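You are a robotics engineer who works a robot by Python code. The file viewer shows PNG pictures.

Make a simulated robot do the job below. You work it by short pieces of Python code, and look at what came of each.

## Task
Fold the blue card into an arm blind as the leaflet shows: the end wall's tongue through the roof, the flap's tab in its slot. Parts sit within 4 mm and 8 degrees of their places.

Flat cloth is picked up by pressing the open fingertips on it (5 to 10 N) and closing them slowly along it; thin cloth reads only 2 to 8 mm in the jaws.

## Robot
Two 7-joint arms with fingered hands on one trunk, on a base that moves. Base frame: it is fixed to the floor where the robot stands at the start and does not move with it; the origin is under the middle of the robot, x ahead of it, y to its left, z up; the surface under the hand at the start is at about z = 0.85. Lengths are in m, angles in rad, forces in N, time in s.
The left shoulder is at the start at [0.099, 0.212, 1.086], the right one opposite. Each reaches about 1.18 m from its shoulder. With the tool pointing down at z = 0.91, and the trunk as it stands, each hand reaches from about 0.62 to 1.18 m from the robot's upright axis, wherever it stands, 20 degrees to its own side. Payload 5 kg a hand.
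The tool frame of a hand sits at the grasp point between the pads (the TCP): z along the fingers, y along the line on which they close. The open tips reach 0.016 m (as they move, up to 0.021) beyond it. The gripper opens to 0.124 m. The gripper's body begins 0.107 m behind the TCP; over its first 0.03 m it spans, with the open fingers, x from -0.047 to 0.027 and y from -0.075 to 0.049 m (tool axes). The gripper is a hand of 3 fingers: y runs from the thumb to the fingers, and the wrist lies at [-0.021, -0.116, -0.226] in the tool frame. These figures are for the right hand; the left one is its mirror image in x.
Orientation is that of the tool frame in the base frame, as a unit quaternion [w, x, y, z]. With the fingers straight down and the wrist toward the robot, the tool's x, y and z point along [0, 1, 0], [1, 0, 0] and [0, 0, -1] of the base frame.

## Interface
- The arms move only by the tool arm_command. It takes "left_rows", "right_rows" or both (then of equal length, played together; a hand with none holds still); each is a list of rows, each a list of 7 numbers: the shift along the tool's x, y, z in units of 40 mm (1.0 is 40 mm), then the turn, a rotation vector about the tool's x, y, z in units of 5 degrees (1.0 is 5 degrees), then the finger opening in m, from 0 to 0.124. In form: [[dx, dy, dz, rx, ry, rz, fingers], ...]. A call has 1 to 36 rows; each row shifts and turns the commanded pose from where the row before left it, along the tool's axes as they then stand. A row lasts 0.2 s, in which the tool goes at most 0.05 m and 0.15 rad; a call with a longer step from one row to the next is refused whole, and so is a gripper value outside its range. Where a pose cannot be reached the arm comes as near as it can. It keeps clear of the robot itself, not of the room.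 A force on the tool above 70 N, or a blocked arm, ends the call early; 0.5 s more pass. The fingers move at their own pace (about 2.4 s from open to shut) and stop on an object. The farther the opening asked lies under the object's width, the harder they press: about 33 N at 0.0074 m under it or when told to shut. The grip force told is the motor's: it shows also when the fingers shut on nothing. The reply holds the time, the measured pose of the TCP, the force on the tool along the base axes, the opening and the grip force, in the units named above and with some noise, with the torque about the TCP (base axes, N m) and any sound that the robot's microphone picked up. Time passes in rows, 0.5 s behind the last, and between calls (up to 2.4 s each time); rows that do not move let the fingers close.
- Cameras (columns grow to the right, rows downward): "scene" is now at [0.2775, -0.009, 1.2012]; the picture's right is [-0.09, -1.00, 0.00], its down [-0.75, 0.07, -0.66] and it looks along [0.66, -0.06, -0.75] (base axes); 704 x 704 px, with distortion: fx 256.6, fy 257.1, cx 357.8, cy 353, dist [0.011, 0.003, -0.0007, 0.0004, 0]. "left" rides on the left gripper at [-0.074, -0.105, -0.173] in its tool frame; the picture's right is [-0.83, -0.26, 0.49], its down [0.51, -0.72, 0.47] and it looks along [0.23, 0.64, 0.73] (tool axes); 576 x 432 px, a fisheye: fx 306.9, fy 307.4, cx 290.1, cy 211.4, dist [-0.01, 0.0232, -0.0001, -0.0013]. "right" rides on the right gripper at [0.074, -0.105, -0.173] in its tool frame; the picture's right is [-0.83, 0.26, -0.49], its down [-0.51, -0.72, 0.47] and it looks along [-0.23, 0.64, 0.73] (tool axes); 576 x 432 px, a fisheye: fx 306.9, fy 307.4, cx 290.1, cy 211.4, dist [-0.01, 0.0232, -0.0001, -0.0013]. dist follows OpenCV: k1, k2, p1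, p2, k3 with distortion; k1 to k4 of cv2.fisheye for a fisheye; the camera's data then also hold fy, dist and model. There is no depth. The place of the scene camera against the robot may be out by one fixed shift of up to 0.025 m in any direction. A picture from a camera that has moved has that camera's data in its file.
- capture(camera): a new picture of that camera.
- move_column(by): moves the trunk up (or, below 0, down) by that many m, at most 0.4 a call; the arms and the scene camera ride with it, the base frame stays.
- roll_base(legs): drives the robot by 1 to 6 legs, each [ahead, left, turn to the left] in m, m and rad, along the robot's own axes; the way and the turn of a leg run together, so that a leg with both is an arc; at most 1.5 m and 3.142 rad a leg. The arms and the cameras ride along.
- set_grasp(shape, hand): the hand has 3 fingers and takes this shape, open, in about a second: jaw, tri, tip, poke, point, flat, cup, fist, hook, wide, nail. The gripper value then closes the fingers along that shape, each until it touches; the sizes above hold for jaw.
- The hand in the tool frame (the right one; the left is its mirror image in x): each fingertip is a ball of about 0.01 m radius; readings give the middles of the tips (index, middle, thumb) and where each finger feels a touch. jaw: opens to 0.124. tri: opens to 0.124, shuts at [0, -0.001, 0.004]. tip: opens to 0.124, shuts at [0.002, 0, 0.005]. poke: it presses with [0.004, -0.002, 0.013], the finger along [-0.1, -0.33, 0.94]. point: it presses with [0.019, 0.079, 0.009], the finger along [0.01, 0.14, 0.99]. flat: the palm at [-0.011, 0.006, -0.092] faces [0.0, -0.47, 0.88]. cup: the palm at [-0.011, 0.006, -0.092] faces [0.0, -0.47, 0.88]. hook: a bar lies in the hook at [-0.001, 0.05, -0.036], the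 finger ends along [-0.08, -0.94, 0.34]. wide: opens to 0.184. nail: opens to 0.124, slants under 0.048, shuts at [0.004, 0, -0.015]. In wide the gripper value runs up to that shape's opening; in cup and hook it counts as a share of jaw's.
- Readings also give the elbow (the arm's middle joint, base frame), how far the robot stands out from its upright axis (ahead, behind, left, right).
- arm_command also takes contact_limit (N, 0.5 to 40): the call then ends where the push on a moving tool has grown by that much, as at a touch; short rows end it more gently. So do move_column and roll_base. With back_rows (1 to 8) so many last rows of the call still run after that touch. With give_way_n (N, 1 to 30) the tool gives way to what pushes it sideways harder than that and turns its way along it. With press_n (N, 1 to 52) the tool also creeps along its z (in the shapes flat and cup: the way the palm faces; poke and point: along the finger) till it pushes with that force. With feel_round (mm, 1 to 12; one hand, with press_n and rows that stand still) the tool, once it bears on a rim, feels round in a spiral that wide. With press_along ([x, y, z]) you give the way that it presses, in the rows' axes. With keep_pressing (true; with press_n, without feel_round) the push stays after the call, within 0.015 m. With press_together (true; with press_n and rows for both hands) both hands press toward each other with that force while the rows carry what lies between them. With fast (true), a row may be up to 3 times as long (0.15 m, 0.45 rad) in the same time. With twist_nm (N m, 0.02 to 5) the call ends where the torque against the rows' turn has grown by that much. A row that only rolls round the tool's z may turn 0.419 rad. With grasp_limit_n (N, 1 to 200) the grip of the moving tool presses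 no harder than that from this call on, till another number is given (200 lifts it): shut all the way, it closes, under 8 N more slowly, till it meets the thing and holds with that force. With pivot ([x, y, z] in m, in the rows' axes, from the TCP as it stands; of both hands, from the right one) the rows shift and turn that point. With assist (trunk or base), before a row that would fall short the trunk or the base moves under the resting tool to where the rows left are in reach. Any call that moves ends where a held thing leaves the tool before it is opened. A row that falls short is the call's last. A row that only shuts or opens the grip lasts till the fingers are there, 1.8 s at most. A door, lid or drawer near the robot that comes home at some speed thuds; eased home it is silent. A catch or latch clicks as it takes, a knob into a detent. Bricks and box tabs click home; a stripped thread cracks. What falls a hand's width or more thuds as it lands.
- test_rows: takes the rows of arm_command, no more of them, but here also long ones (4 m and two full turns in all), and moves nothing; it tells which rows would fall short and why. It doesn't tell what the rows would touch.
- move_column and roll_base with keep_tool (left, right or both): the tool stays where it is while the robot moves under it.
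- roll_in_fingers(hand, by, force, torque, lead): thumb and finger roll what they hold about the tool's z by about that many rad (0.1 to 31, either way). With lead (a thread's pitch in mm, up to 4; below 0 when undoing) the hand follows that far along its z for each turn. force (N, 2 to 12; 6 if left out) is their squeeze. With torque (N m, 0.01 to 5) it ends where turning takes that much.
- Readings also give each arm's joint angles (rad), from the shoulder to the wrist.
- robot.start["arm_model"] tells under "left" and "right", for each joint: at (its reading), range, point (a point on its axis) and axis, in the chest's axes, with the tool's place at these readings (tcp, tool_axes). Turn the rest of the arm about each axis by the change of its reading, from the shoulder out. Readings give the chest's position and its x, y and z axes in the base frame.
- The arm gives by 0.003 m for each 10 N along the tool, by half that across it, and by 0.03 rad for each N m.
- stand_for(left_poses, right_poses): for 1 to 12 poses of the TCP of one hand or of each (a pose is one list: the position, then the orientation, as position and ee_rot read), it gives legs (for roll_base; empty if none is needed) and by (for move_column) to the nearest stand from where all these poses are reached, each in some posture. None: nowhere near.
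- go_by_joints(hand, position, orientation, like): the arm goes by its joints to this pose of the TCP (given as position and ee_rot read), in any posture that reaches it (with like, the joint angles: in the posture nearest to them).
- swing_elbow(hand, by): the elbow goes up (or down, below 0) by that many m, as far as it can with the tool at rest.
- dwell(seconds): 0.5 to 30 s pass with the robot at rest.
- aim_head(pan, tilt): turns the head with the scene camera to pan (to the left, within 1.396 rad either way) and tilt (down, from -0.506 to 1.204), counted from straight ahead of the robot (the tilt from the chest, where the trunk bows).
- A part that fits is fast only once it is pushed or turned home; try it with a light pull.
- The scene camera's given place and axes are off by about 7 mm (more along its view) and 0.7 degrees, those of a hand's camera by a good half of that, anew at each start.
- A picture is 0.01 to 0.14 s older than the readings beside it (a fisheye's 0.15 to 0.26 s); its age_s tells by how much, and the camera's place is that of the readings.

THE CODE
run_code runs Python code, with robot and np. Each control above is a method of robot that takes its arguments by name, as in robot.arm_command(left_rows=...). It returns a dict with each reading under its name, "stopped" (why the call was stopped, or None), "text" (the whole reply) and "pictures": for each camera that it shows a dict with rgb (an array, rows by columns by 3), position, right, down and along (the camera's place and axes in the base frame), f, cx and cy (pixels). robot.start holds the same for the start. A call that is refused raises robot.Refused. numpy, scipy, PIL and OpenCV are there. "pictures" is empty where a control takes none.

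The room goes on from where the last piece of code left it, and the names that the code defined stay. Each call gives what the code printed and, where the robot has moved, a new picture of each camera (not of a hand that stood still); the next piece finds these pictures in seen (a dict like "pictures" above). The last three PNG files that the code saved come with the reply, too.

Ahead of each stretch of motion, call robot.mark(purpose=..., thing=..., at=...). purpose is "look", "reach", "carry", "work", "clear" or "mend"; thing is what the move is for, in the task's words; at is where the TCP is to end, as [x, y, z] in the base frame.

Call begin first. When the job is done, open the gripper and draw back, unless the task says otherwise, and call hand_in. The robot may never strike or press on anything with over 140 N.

Request:
begin()

```text
The code runs in /workdir/runs/start0.
time_s: 0.0
left_position: [0.7068, 0.2817, 1.137]
left_ee_rot: [0.0, 0.707, 0.707, -0.001]
left_force: [-0.2, -0.1, 0.7]
left_wrist_torque: [-0.01, 0.02, -0.01]
left_finger_gap: 0.1235
left_gripper_force: 0.0
left_shape: jaw
left_fingertips: [[-0.0092, 0.0709, 0.0035], [0.0163, 0.0705, 0.0041], [0.0, -0.0719, 0.002]]
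left_joint angles: [1.943, 0.819, -0.536, 1.963, 1.105, -2.011, 0.726]
left_elbow: [0.436, 0.5448, 1.0299]
right_position: [0.6177, -0.3156, 1.0974]
right_ee_rot: [0.0, 0.708, 0.706, 0.0]
right_force: [0.7, 0.3, -0.6]
right_wrist_torque: [-0.02, -0.02, -0.04]
right_finger_gap: 0.1237
right_gripper_force: 0.0
right_shape: jaw
right_fingertips: [[0.0095, 0.0713, 0.004], [-0.0161, 0.0714, 0.0044], [0.0002, -0.0721, 0.0022]]
right_joint angles: [1.836, 1.073, -0.494, 2.196, -1.852, 1.908, -2.311]
right_elbow: [0.3385, -0.6232, 1.0275]
trunk travel left (down, up): [-0.275, 0.288]
robot x, y, heading: [0.0029, 0.0059, 0.001]
stands out: [0.803, 0.297, 0.646, 0.72]
chest position: [0.0826, 0.0001, 1.0974]
chest axes: [[0.8074, 0.0, -0.59], [0.0, 1.0, 0.0], [0.59, 0.0, 0.8074]]
head pan, tilt: [-0.091, 0.85]
at 0 s; pictures: scene, right, left
```

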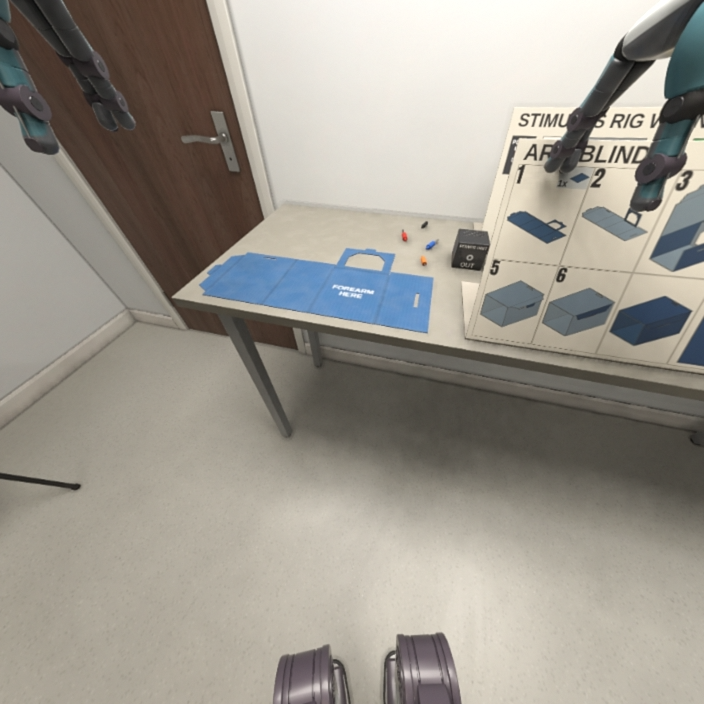

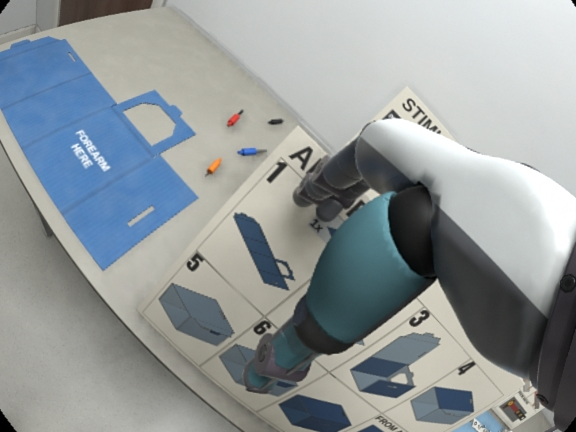

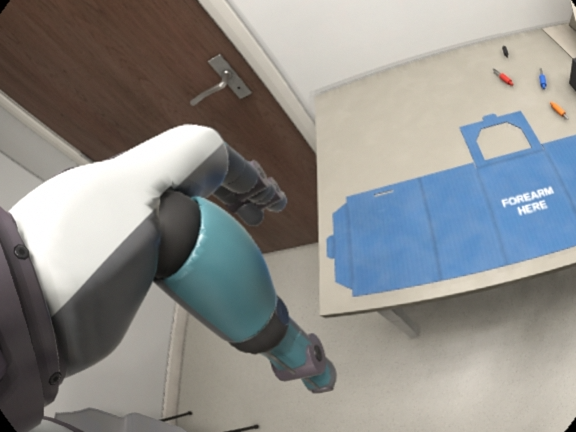

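```python
import numpy as np, cv2, os
from PIL import Image
print(robot.start.keys())
P=robot.start['pictures']
for k,v in P.items():
    print(k,{a:b for a,b in v.items() if a!='rgb'})
print(robot.start['arm_model'])
def save(img,name,box=None,s=1):
    im=Image.fromarray(img)
    if box: im=im.crop(box)
    im=im.resize((int(im.width*s),int(im.height*s)),Image.LANCZOS)
    im.save(name)
save(P['scene']['rgb'],'a.png',(450,90,704,390),4)
save(P['scene']['rgb'],'b.png',(160,190,500,360),4)
save(P['right']['rgb'],'c.png',(120,120,576,432),3)
print(os.getcwd())
```

```text
dict_keys(['stopped', 'text', 'time_s', 'left_position', 'left_ee_rot', 'left_force', 'left_wrist_torque', 'left_finger_gap', 'left_gripper_force', 'left_shape', 'left_fingertips', 'left_joint angles', 'left_elbow', 'right_position', 'right_ee_rot', 'right_force', 'right_wrist_torque', 'right_finger_gap', 'right_gripper_force', 'right_shape', 'right_fingertips', 'right_joint angles', 'right_elbow', 'trunk travel left (down, up)', 'robot x, y, heading', 'stands out', 'chest position', 'chest axes', 'head pan, tilt', 'pictures', 'arm_model'])
scene {'position': array([ 0.2775, -0.009 ,  1.2012]), 'right': array([-0.0899, -0.9959,  0.    ]), 'down': array([-0.7481,  0.0676, -0.6601]), 'along': array([ 0.6574, -0.0594, -0.7512]), 'f': 256.6, 'cx': 357.8, 'cy': 353.0, 'fy': 257.1, 'dist': array([ 0.011 ,  0.003 , -0.0007,  0.0004,  0.    ]), 'model': 'radial', 'age_s': 0.033}
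right {'position': array([ 0.5115, -0.2402,  1.2717]), 'right': array([ 0.2618, -0.8302,  0.4921]), 'down': array([-0.7214, -0.5071, -0.4717]), 'along': array([ 0.6411, -0.2315, -0.7317]), 'f': 306.9, 'cx': 290.1, 'cy': 211.4, 'fy': 307.4, 'dist': array([-0.01  ,  0.0232, -0.0001, -0.0013]), 'model': 'fisheye', 'age_s': 0.25}
left {'position': array([0.6031, 0.2069, 1.3105]), 'right': array([-0.2614, -0.8307, -0.4917]), 'down': array([-0.7224,  0.5062, -0.4711]), 'along': array([ 0.6402,  0.2321, -0.7323]), 'f': 306.9, 'cx': 290.1, 'cy': 211.4, 'fy': 307.4, 'dist': array([-0.01  ,  0.0232, -0.0001, -0.0013]), 'model': 'fisheye', 'age_s': 0.188}
{'left': {'at': [1.9422, 0.81838, -0.53547, 1.96262, 1.10567, -2.0101, 0.72641], 'range': [[-1.15192, 2.96706], [-0.40143, 2.56563], [-2.56563, 2.56563], [0.03491, 2.51327], [-2.86234, 2.86234], [-2.00713, 2.00713], [-3.00197, 3.00197]], 'point': [[0.02, 0.1279, 0.0], [0.02, 0.2117, 0.0], [0.1114, 0.3165, 0.0356], [0.3259, 0.5485, 0.1523], [0.3177, 0.483, 0.2823], [0.2543, 0.3025, 0.5138], [0.307, 0.3025, 0.4978]], 'axis': [[0.0, -1.0, 0.0], [-0.3629, 0.0, 0.9318], [-0.6368, -0.7301, -0.248], [0.7703, -0.5877, -0.2475], [0.2109, 0.6011, -0.7709], [-0.1923, -0.7477, -0.6356], [-0.9571, -0.0001, 0.2897]], 'slides': [False, False, False, False, False, False, False], 'tcp': [0.4809, 0.2812, 0.4], 'tool_axes': [[-0.0001, 1.0, -0.0001], [0.8074, 0.0001, 0.59], [0.59, 0.0, -0.8074]]}, 'right': {'at': [1.83626, 1.07268, -0.49306, 2.19615, -1.85127, 1.9073, -2.31012], 'range': [[-1.15192, 2.96706], [-0.40143, 2.56563], [-2.56563, 2.56563], [0.03491, 2.51327], [-2.86234, 2.86234], [-2.00713, 2.00713], [-3.00197, 3.00197]], 'point': [[0.02, -0.128, 0.0], [0.02, -0.2117, 0.0], [0.0862, -0.3378, 0.018], [0.2467, -0.6239, 0.0944], [0.245, -0.5461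, 0.2177], [0.2054, -0.3366, 0.4292], [0.2581, -0.3366, 0.4133]], 'axis': [[0.0, -1.0, 0.0], [0.2623, 0.0, -0.965], [0.4611, -0.8785, 0.1253], [-0.8709, -0.4209, 0.2538], [-0.132, 0.6976, 0.7042], [-0.214, 0.6736, -0.7074], [0.9572, 0.0, -0.2895]], 'slides': [False, False, False, False, False, False, False], 'tcp': [0.432, -0.3153, 0.3155], 'tool_axes': [[0.0, 1.0, -0.0003], [0.8073, 0.0002, 0.5902], [0.5902, -0.0002, -0.8073]]}}
/workdir/runs/start0
at 0 s; pictures: a.png, b.png, c.png
```

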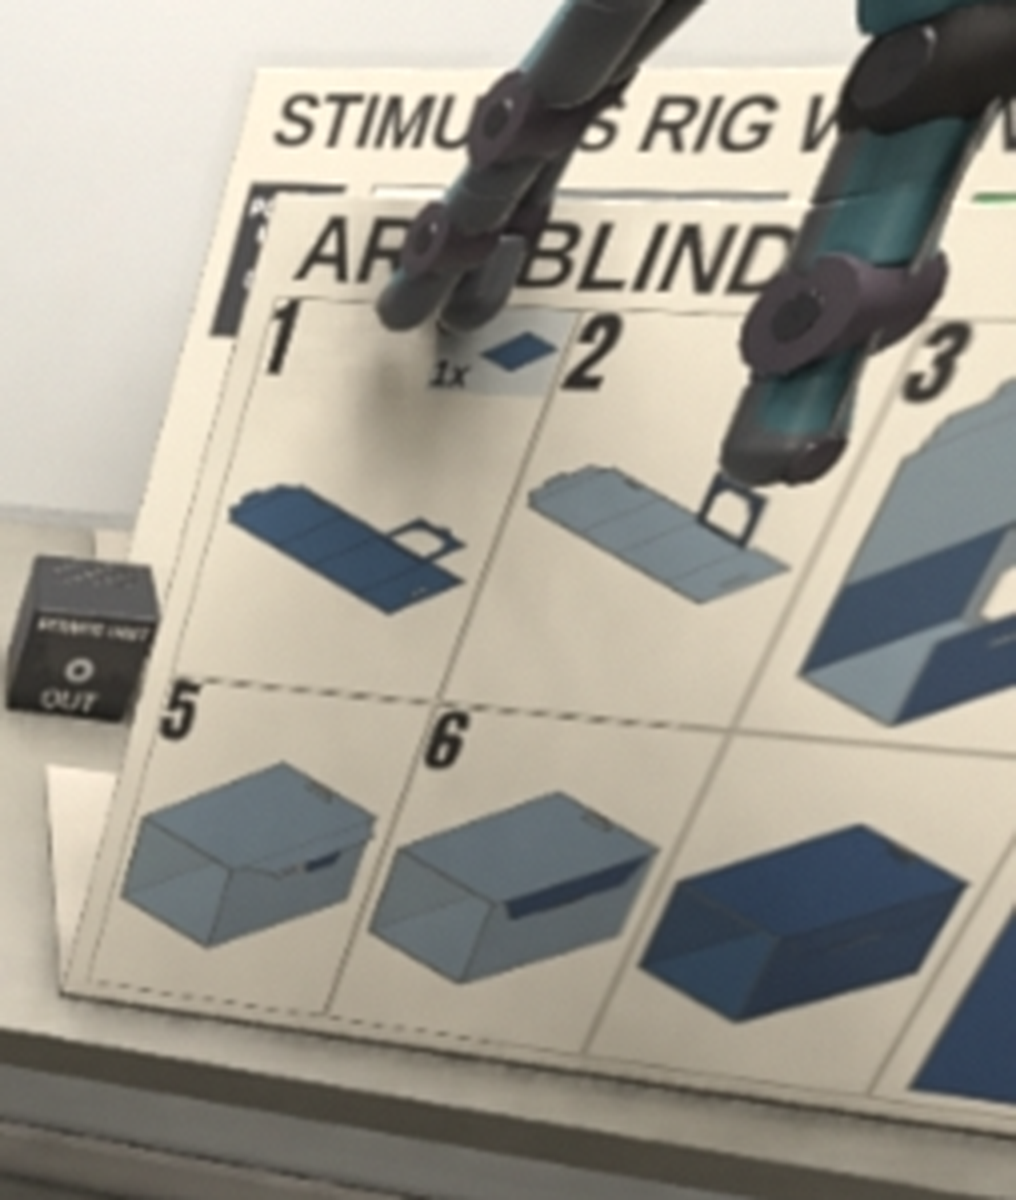

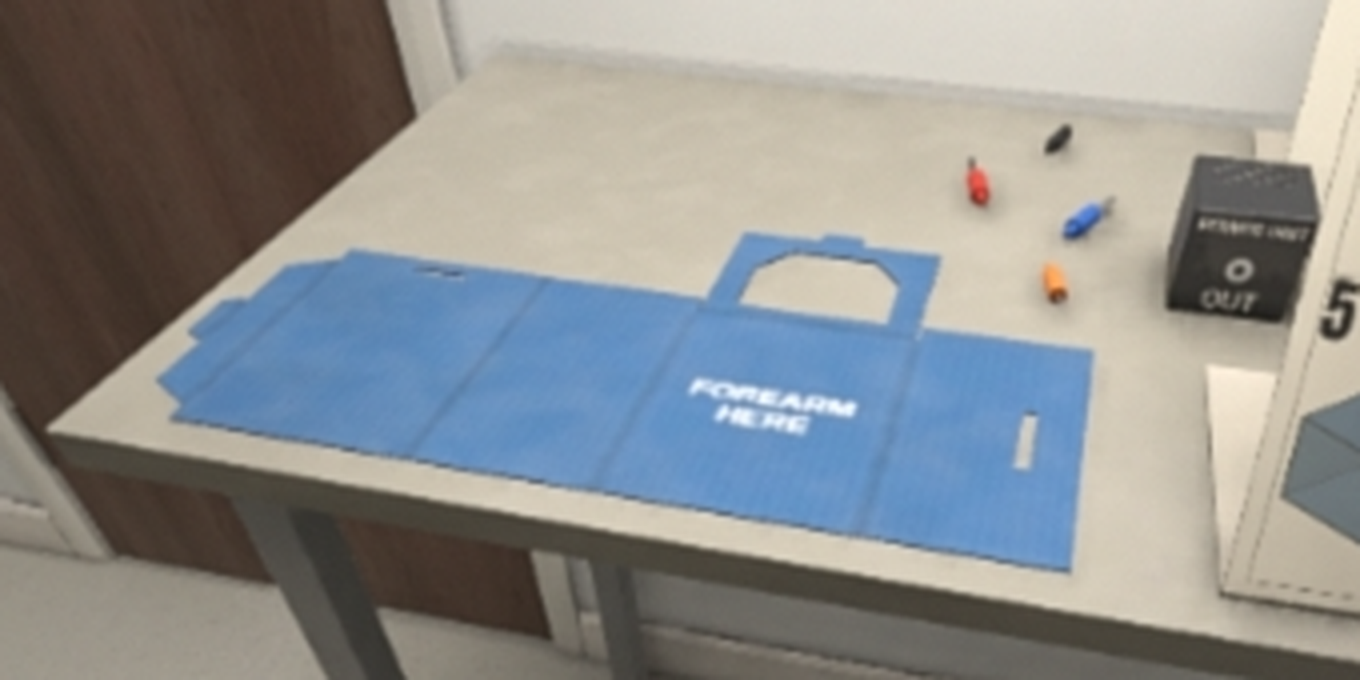

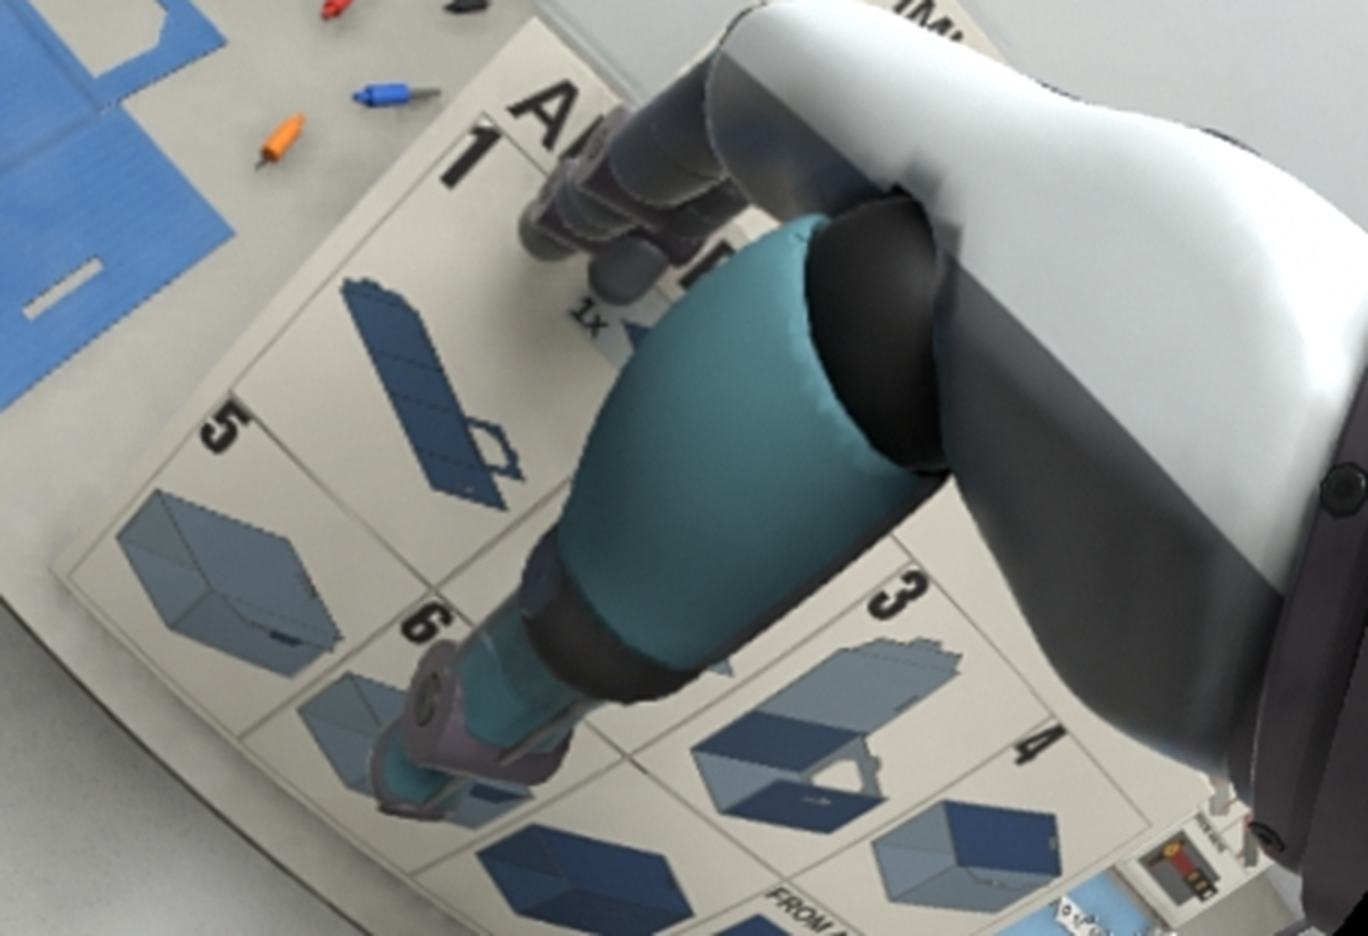

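```python
robot.mark(purpose="look",thing="leaflet",at=list(robot.start['right_position']))
r=robot.aim_head(pan=-0.75,tilt=0.45)
print(r['text'])
c=robot.capture(camera='scene')
print(c.keys())
S1=c['pictures']['scene']
print({a:b for a,b in S1.items() if a!='rgb'})
save(S1['rgb'],'a.png',None,1.5)
```

```text
time_s: 1.4
left_position: [0.7068, 0.2817, 1.137]
left_ee_rot: [0.0, 0.707, 0.707, -0.001]
left_force: [-0.2, -0.9, 0.2]
left_wrist_torque: [0.01, 0.0, 0.0]
left_finger_gap: 0.1235
left_gripper_force: 0.1
left_shape: jaw
left_fingertips: [[-0.0092, 0.0709, 0.0035], [0.0163, 0.0705, 0.0041], [0.0, -0.0719, 0.002]]
left_joint angles: [1.943, 0.819, -0.536, 1.963, 1.105, -2.011, 0.726]
left_elbow: [0.436, 0.5448, 1.0299]
right_position: [0.6177, -0.3156, 1.0974]
right_ee_rot: [0.0, 0.708, 0.706, 0.0]
right_force: [-0.1, -0.4, 0.4]
right_wrist_torque: [0.03, 0.03, -0.02]
right_finger_gap: 0.1239
right_gripper_force: 0.0
right_shape: jaw
right_fingertips: [[0.0095, 0.0713, 0.004], [-0.0161, 0.0714, 0.0044], [0.0002, -0.0721, 0.0022]]
right_joint angles: [1.836, 1.073, -0.494, 2.196, -1.852, 1.908, -2.311]
right_elbow: [0.3385, -0.6232, 1.0275]
trunk travel left (down, up): [-0.275, 0.288]
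robot x, y, heading: [0.0029, 0.0059, 0.001]
stands out: [0.803, 0.297, 0.646, 0.72]
chest position: [0.0826, 0.0001, 1.0974]
chest axes: [[0.8074, 0.0, -0.59], [0.0, 1.0, 0.0], [0.59, 0.0, 0.8074]]
head pan, tilt: [-0.749, 0.45]
dict_keys(['stopped', 'text', 'taken', 'pictures'])
{'position': array([ 0.267 , -0.0828,  1.2461]), 'right': array([-0.6801, -0.7331,  0.    ]), 'down': array([-0.3194,  0.2963, -0.9001]), 'along': array([ 0.6599, -0.6122, -0.4357]), 'f': 256.6, 'cx': 357.8, 'cy': 353.0, 'fy': 257.1, 'dist': array([ 0.011 ,  0.003 , -0.0007,  0.0004,  0.    ]), 'model': 'radial', 'age_s': 0.039}
at 1 s; pictures: scene, a.png
```

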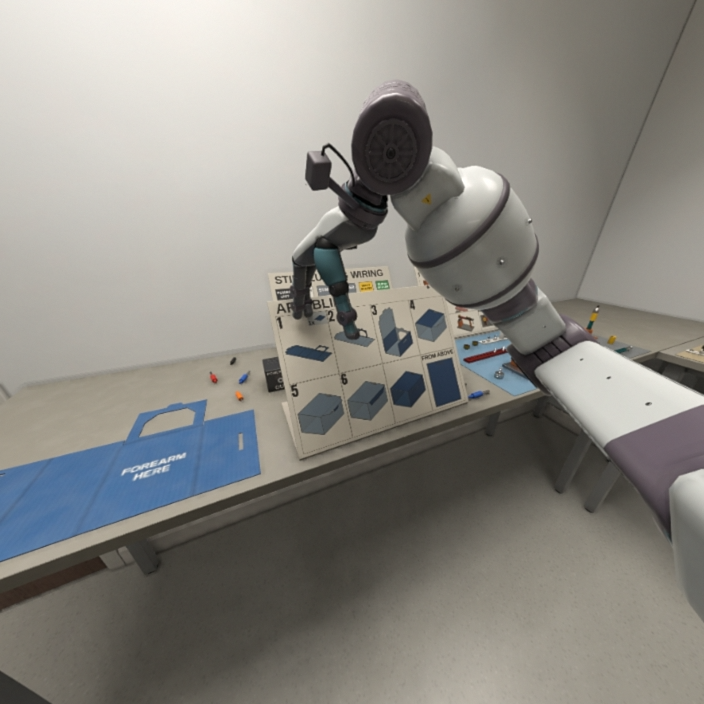

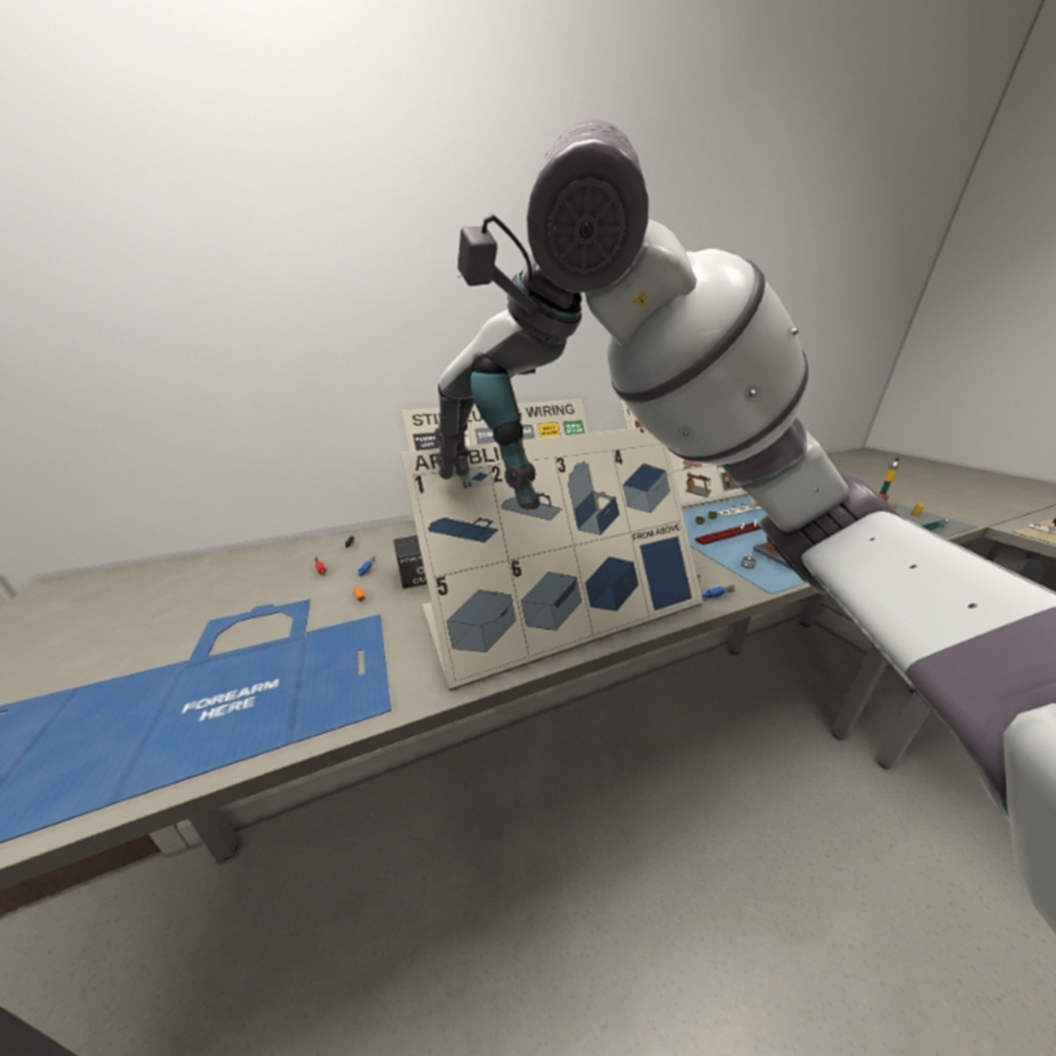

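```python
def avg(cam,n=8):
    acc=None
    for i in range(n):
        p=robot.capture(camera=cam)['pictures'][cam]
        acc=p['rgb'].astype(np.float32) if acc is None else acc+p['rgb']
    p=dict(p); p['rgb']=np.clip(acc/n+0.5,0,255).astype(np.uint8); p['f32']=acc/n
    return p
S1=avg('scene'); R0=avg('right'); L0=avg('left')
save(S1['rgb'],'a.png',(270,280,480,465),6)
save(R0['rgb'],'b.png',(270,290,500,432),6)
save(L0['rgb'],'c.png',(310,90,576,320),5)
```

```text
at 1 s; pictures: a.png, b.png, c.png
```

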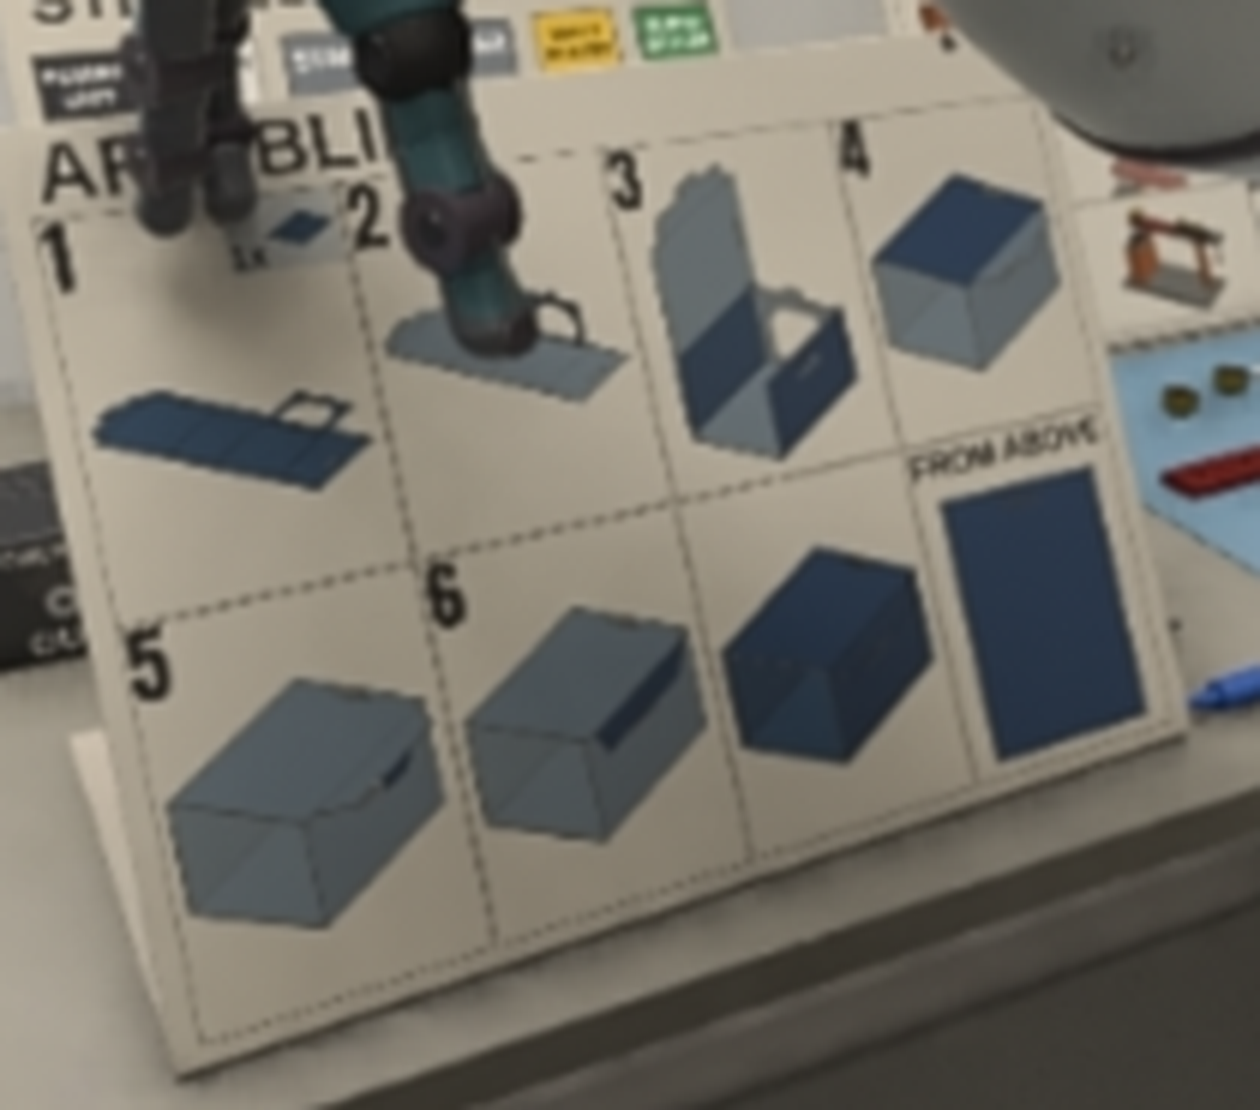

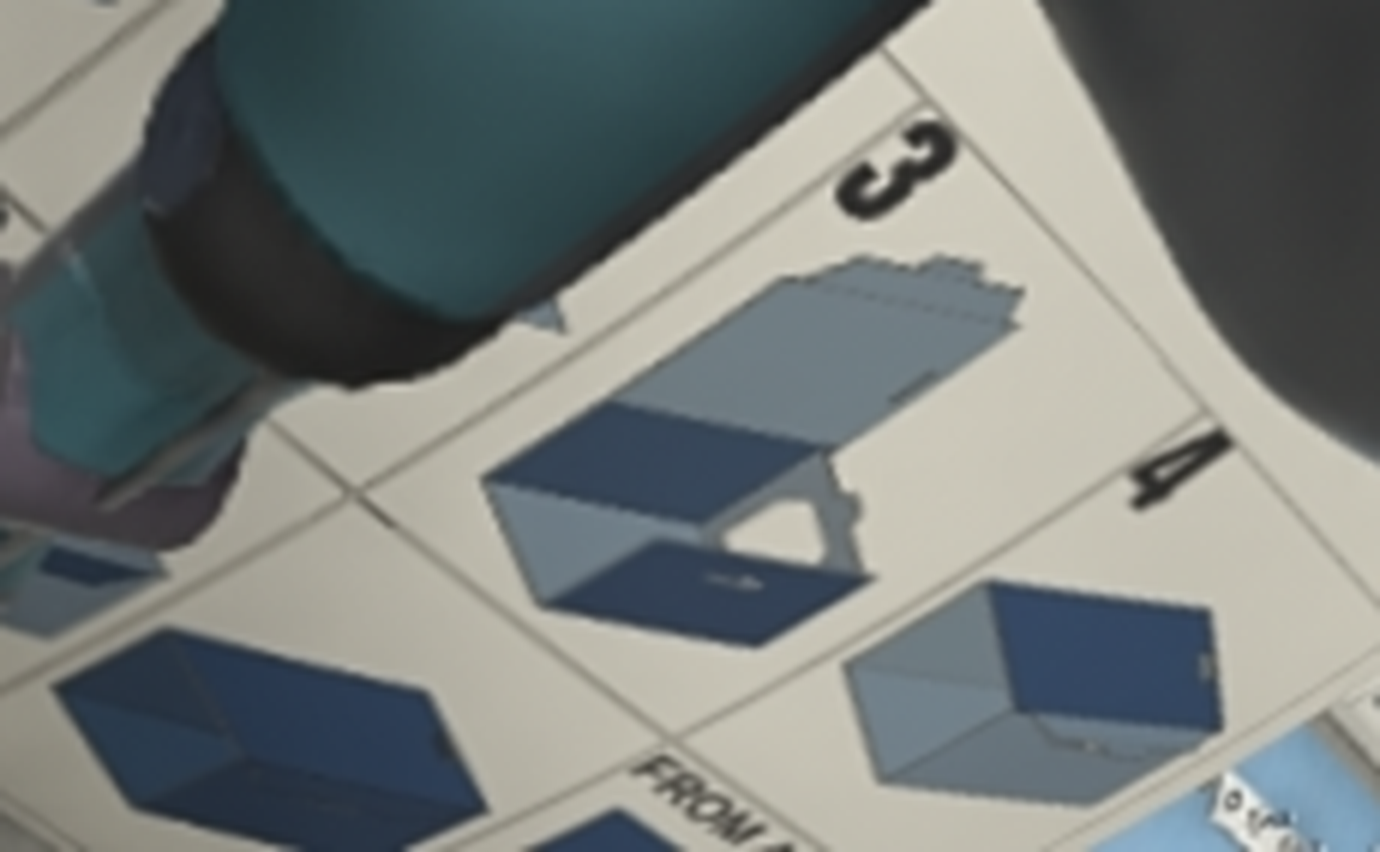

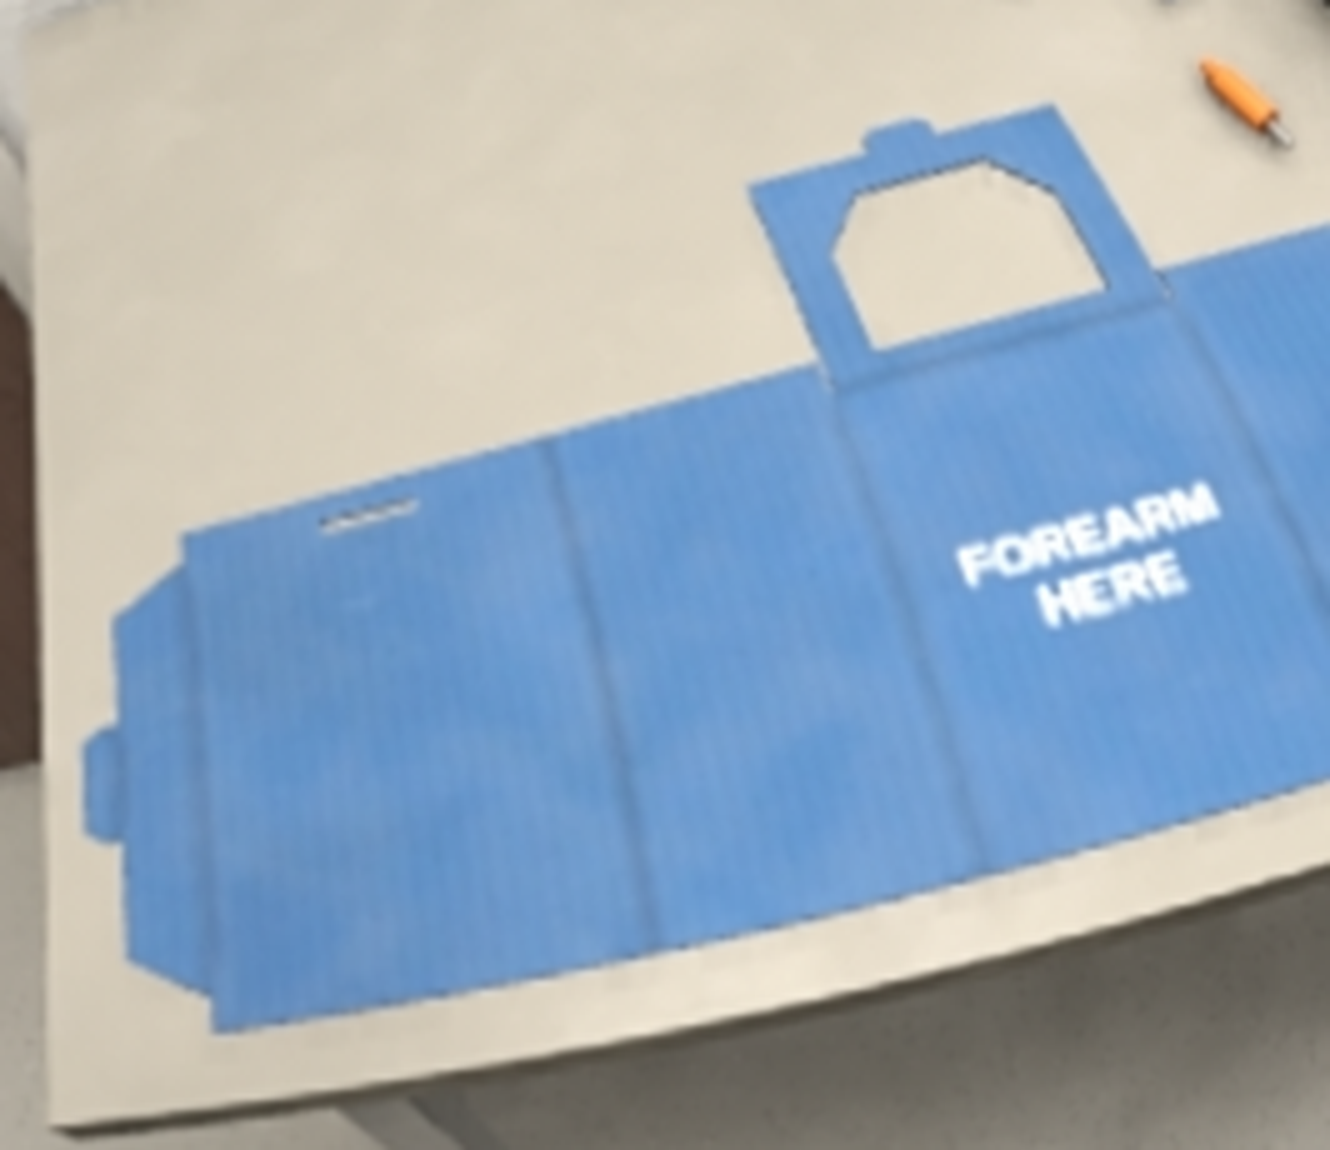

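```python
def proj(p,X):
    X=np.asarray(X,float); sh=X.shape[:-1]; D=X.reshape(-1,3)-p['position']
    x=D@p['right']; y=D@p['down']; z=D@p['along']; d=p['dist']
    if p['model']=='fisheye':
        r=np.hypot(x,y); th=np.arctan2(r,z); t2=th*th
        td=th*(1+d[0]*t2+d[1]*t2**2+d[2]*t2**3+d[3]*t2**4)
        u=x/np.maximum(r,1e-9)*td; v=y/np.maximum(r,1e-9)*td
    else:
        z=np.where(z<1e-3,1e-3,z)
        a=x/z;b=y/z;r2=a*a+b*b;k=1+d[0]*r2+d[1]*r2**2+d[4]*r2**3
        u=a*k+2*d[2]*a*b+d[3]*(r2+2*a*a); v=b*k+d[2]*(r2+2*b*b)+2*d[3]*a*b
    return np.stack([u*p['f']+p['cx'],v*p['fy']+p['cy']],-1).reshape(sh+(2,))
def ray(p,uv):
    K=np.array([[p['f'],0,p['cx']],[0,p['fy'],p['cy']],[0,0,1]])
    pts=np.array(uv,float).reshape(-1,1,2)
    if p['model']=='fisheye': n=cv2.fisheye.undistortPoints(pts,K,np.array(p['dist']).reshape(4,1))
    else: n=cv2.undistortPoints(pts,K,np.array(p['dist']))
    n=n.reshape(-1,2)
    d=n[:,:1]*p['right']+n[:,1:]*p['down']+p['along']
    d/=np.linalg.norm(d,axis=1,keepdims=True)
    return d if len(d)>1 else d[0]
def onz(p,uv,z):
    d=ray(p,uv); t=(z-p['position'][2])/d[...,2]
    return p['position']+d*t[...,None]
def tri(obs):
    A=np.zeros((3,3));b=np.zeros(3)
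    for p,uv in obs:
        d=ray(p,uv);M=np.eye(3)-np.outer(d,d);A+=M;b+=M@p['position']
    X=np.linalg.solve(A,b)
    return X,[float(np.linalg.norm(np.cross(X-p['position'],ray(p,uv)))) for p,uv in obs]
def top(p,z,x0,x1,y0,y1,res=0.0005,grid=True):
    xs=np.arange(x1,x0,-res); ys=np.arange(y1,y0,-res)
    X=np.stack(np.broadcast_arrays(xs[:,None],ys[None,:],z),-1)
    uv=proj(p,X).astype(np.float32)
    im=cv2.remap(p['rgb'],uv[...,0],uv[...,1],cv2.INTER_CUBIC)
    if grid:
        for x in np.arange(np.ceil(x0*20)/20,x1,0.05):
            i=int(round((x1-x)/res)); cv2.line(im,(0,i),(12,i),(255,0,0),1); cv2.putText(im,'%.2f'%x,(14,i+4),0,0.4,(255,0,0),1)
        for y in np.arange(np.ceil(y0*20)/20,y1,0.05):
            j=int(round((y1-y)/res)); cv2.line(im,(j,0),(j,12),(255,0,0),1); cv2.putText(im,'%.2f'%y,(j-15,24),0,0.4,(255,0,0),1)
    return im
S0=P['scene']
# end wall corners etc
pts={'ew_L':[(S0,(160+745/4,190+233/4)),(L0,(310+748/5,90+186/5)),(R0,(158,90.5))],
'ew_R':[(S0,(160+940/4,190+256/4)),(L0,(310+1053/5,90+103/5)),(R0,(120+229/3,120+42/3))],
'roof_near':[(S0,(160+172/4,190+418/4)),(L0,(310+215/5,90+1033/5))],
'roof_far':[(S0,(160+352/4,190+250/4)),(L0,(310+184/5,90+535/5))],
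'rw_far':[(S0,(160+1093/4,190+351/4)),(R0,(120+235/3,120+233/3)),(S1,(381/1.5,617/1.5))],
}
for k,o in pts.items():
    o=[(p,(u-0.5,v-0.5)) for p,(u,v) in o]
    print(k,*tri(o))
for n,p in zip('abc',(S0,L0,R0)):
    Image.fromarray(top(p,0.85,0.5,0.95,-0.25,0.5,0.00055)).save(n+'.png')
```

```text
ew_L [ 0.95943504 -0.02828147  0.8609429 ] [0.009138564736568627, 0.00618304840584931, 0.004434187666739102]
ew_R [ 0.91177283 -0.15260093  0.86256526] [0.010932200964457713, 0.006344726900899058, 0.0053953014541127985]
roof_near [0.78239332 0.29717144 0.85557105] [0.004832768680417799, 0.004832768680417793]
roof_far [0.96235021 0.23253742 0.85672552] [0.0055191375853581625, 0.005519137585358229]
rw_far [ 0.77766778 -0.22370067  0.87498725] [0.002277832557471297, 0.008970353058008635, 0.006746347667138786]
at 1 s; pictures: a.png, b.png, c.png
```

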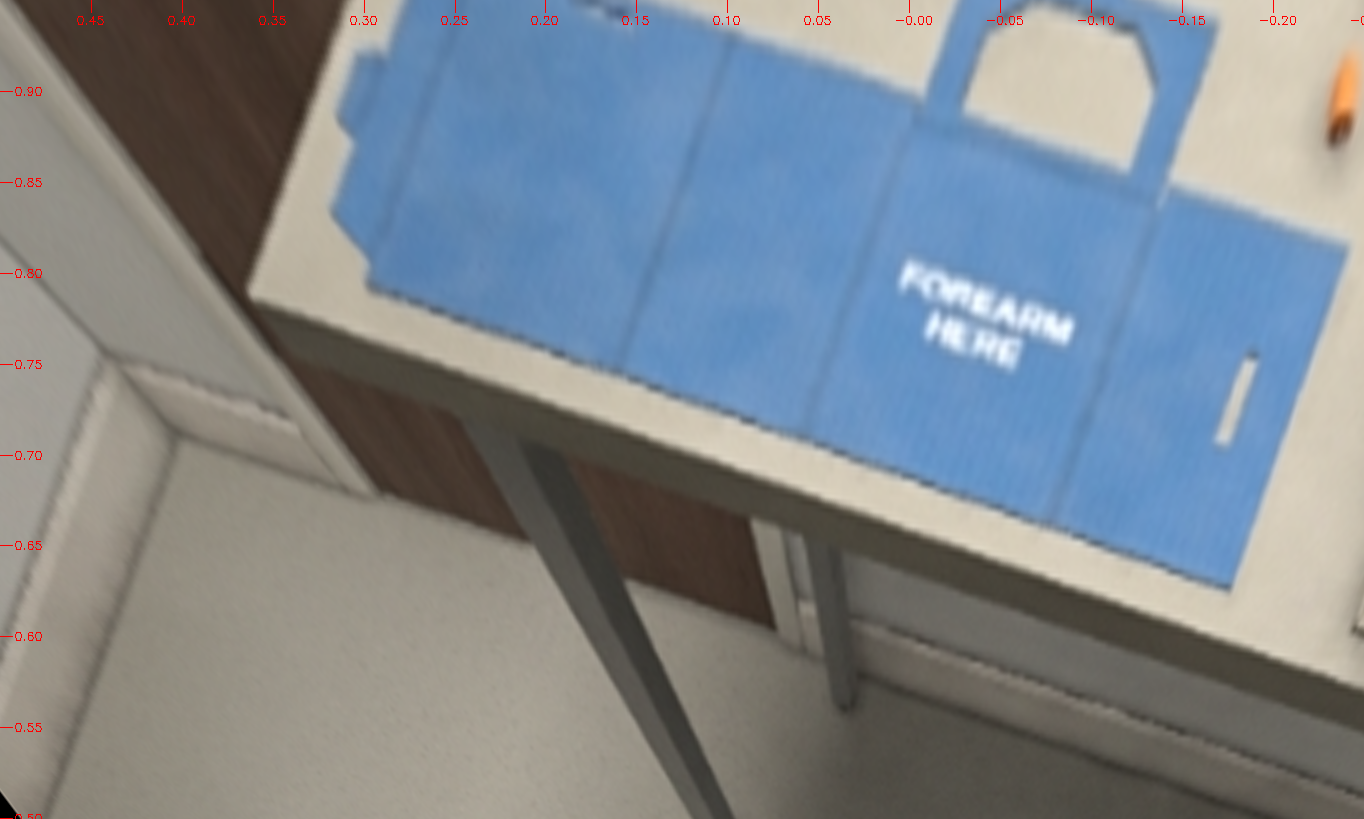

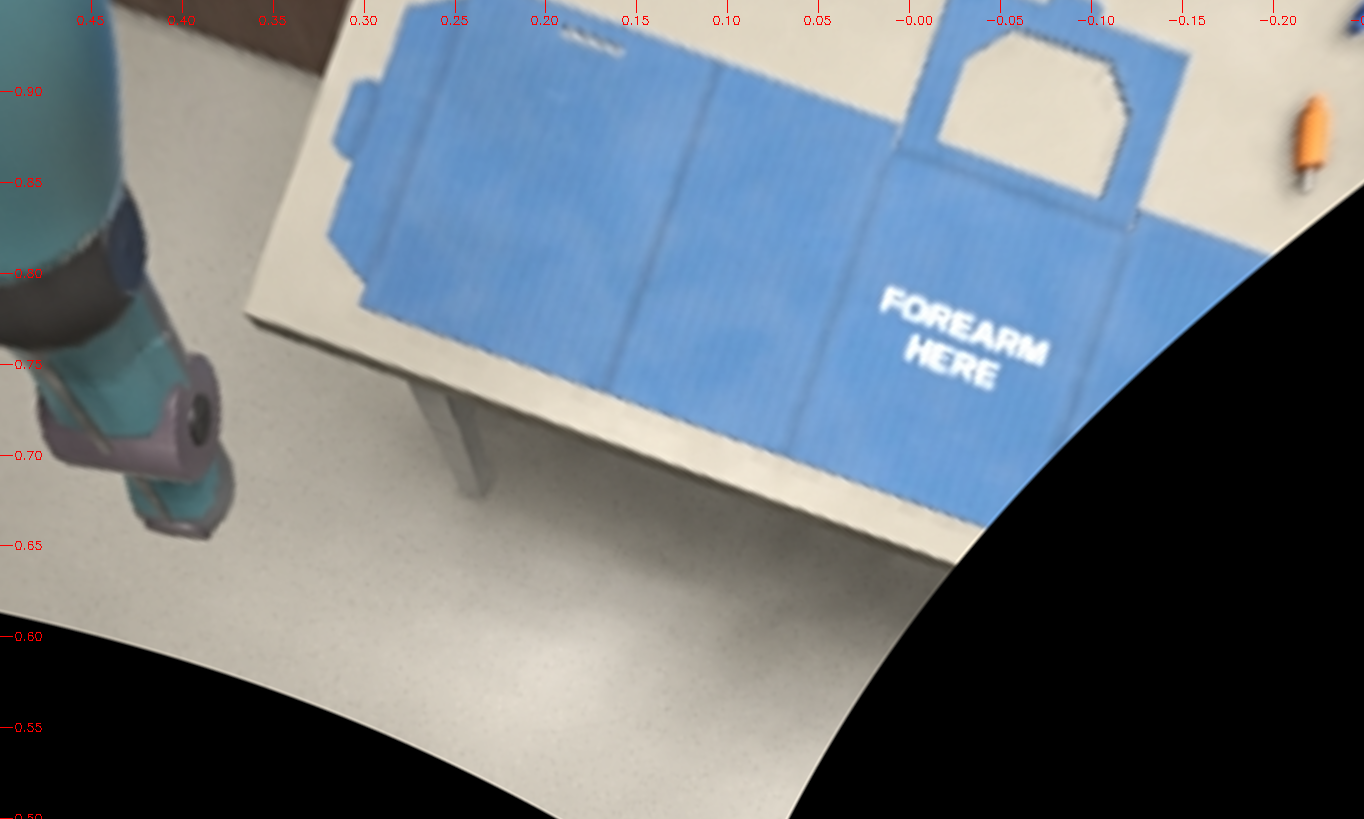

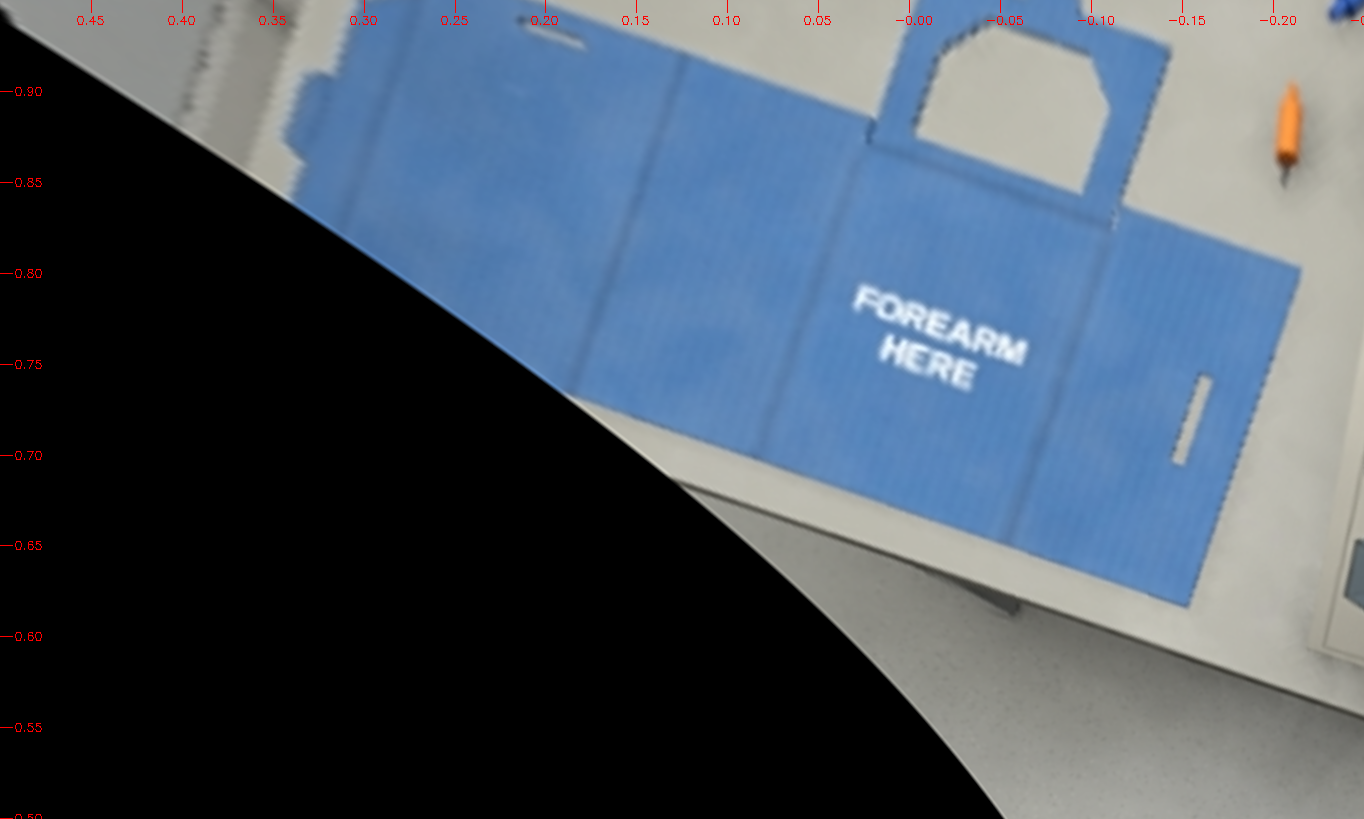

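```python
def rect(p,O,a,b,a0,a1,b0,b1,res=0.0005,step=0.02,lab=True):
    # picture up = +a, picture left = +b
    As=np.arange(a1,a0,-res); Bs=np.arange(b1,b0,-res)
    X=O+As[:,None,None]*np.array(a)+Bs[None,:,None]*np.array(b)
    uv=proj(p,X).astype(np.float32)
    im=cv2.remap(p['rgb'],uv[...,0],uv[...,1],cv2.INTER_CUBIC)
    if lab:
        for x in np.arange(np.ceil(a0/step)*step,a1,step):
            i=int(round((a1-x)/res)); cv2.line(im,(0,i),(10,i),(255,0,0),1); cv2.putText(im,'%d'%round(x*1000),(12,i+4),0,0.35,(255,0,0),1)
        for y in np.arange(np.ceil(b0/step)*step,b1,step):
            j=int(round((b1-y)/res)); cv2.line(im,(j,0),(j,10),(255,0,0),1); cv2.putText(im,'%d'%round(y*1000),(j-10,22),0,0.35,(255,0,0),1)
    return im
th=np.radians(-18.7); U=np.array([np.cos(th),np.sin(th),0]); V=np.array([-np.sin(th),np.cos(th),0]); W=np.array([0,0,1.])
O=np.array([0.672,0.005,0.86])
for n,p in zip('abc',(S0,L0,R0)):
    Image.fromarray(rect(p,O,U,V,-0.05,0.40,-0.30,0.42)).save(n+'.png')
```

```text
at 1 s; pictures: a.png, b.png, c.png
```

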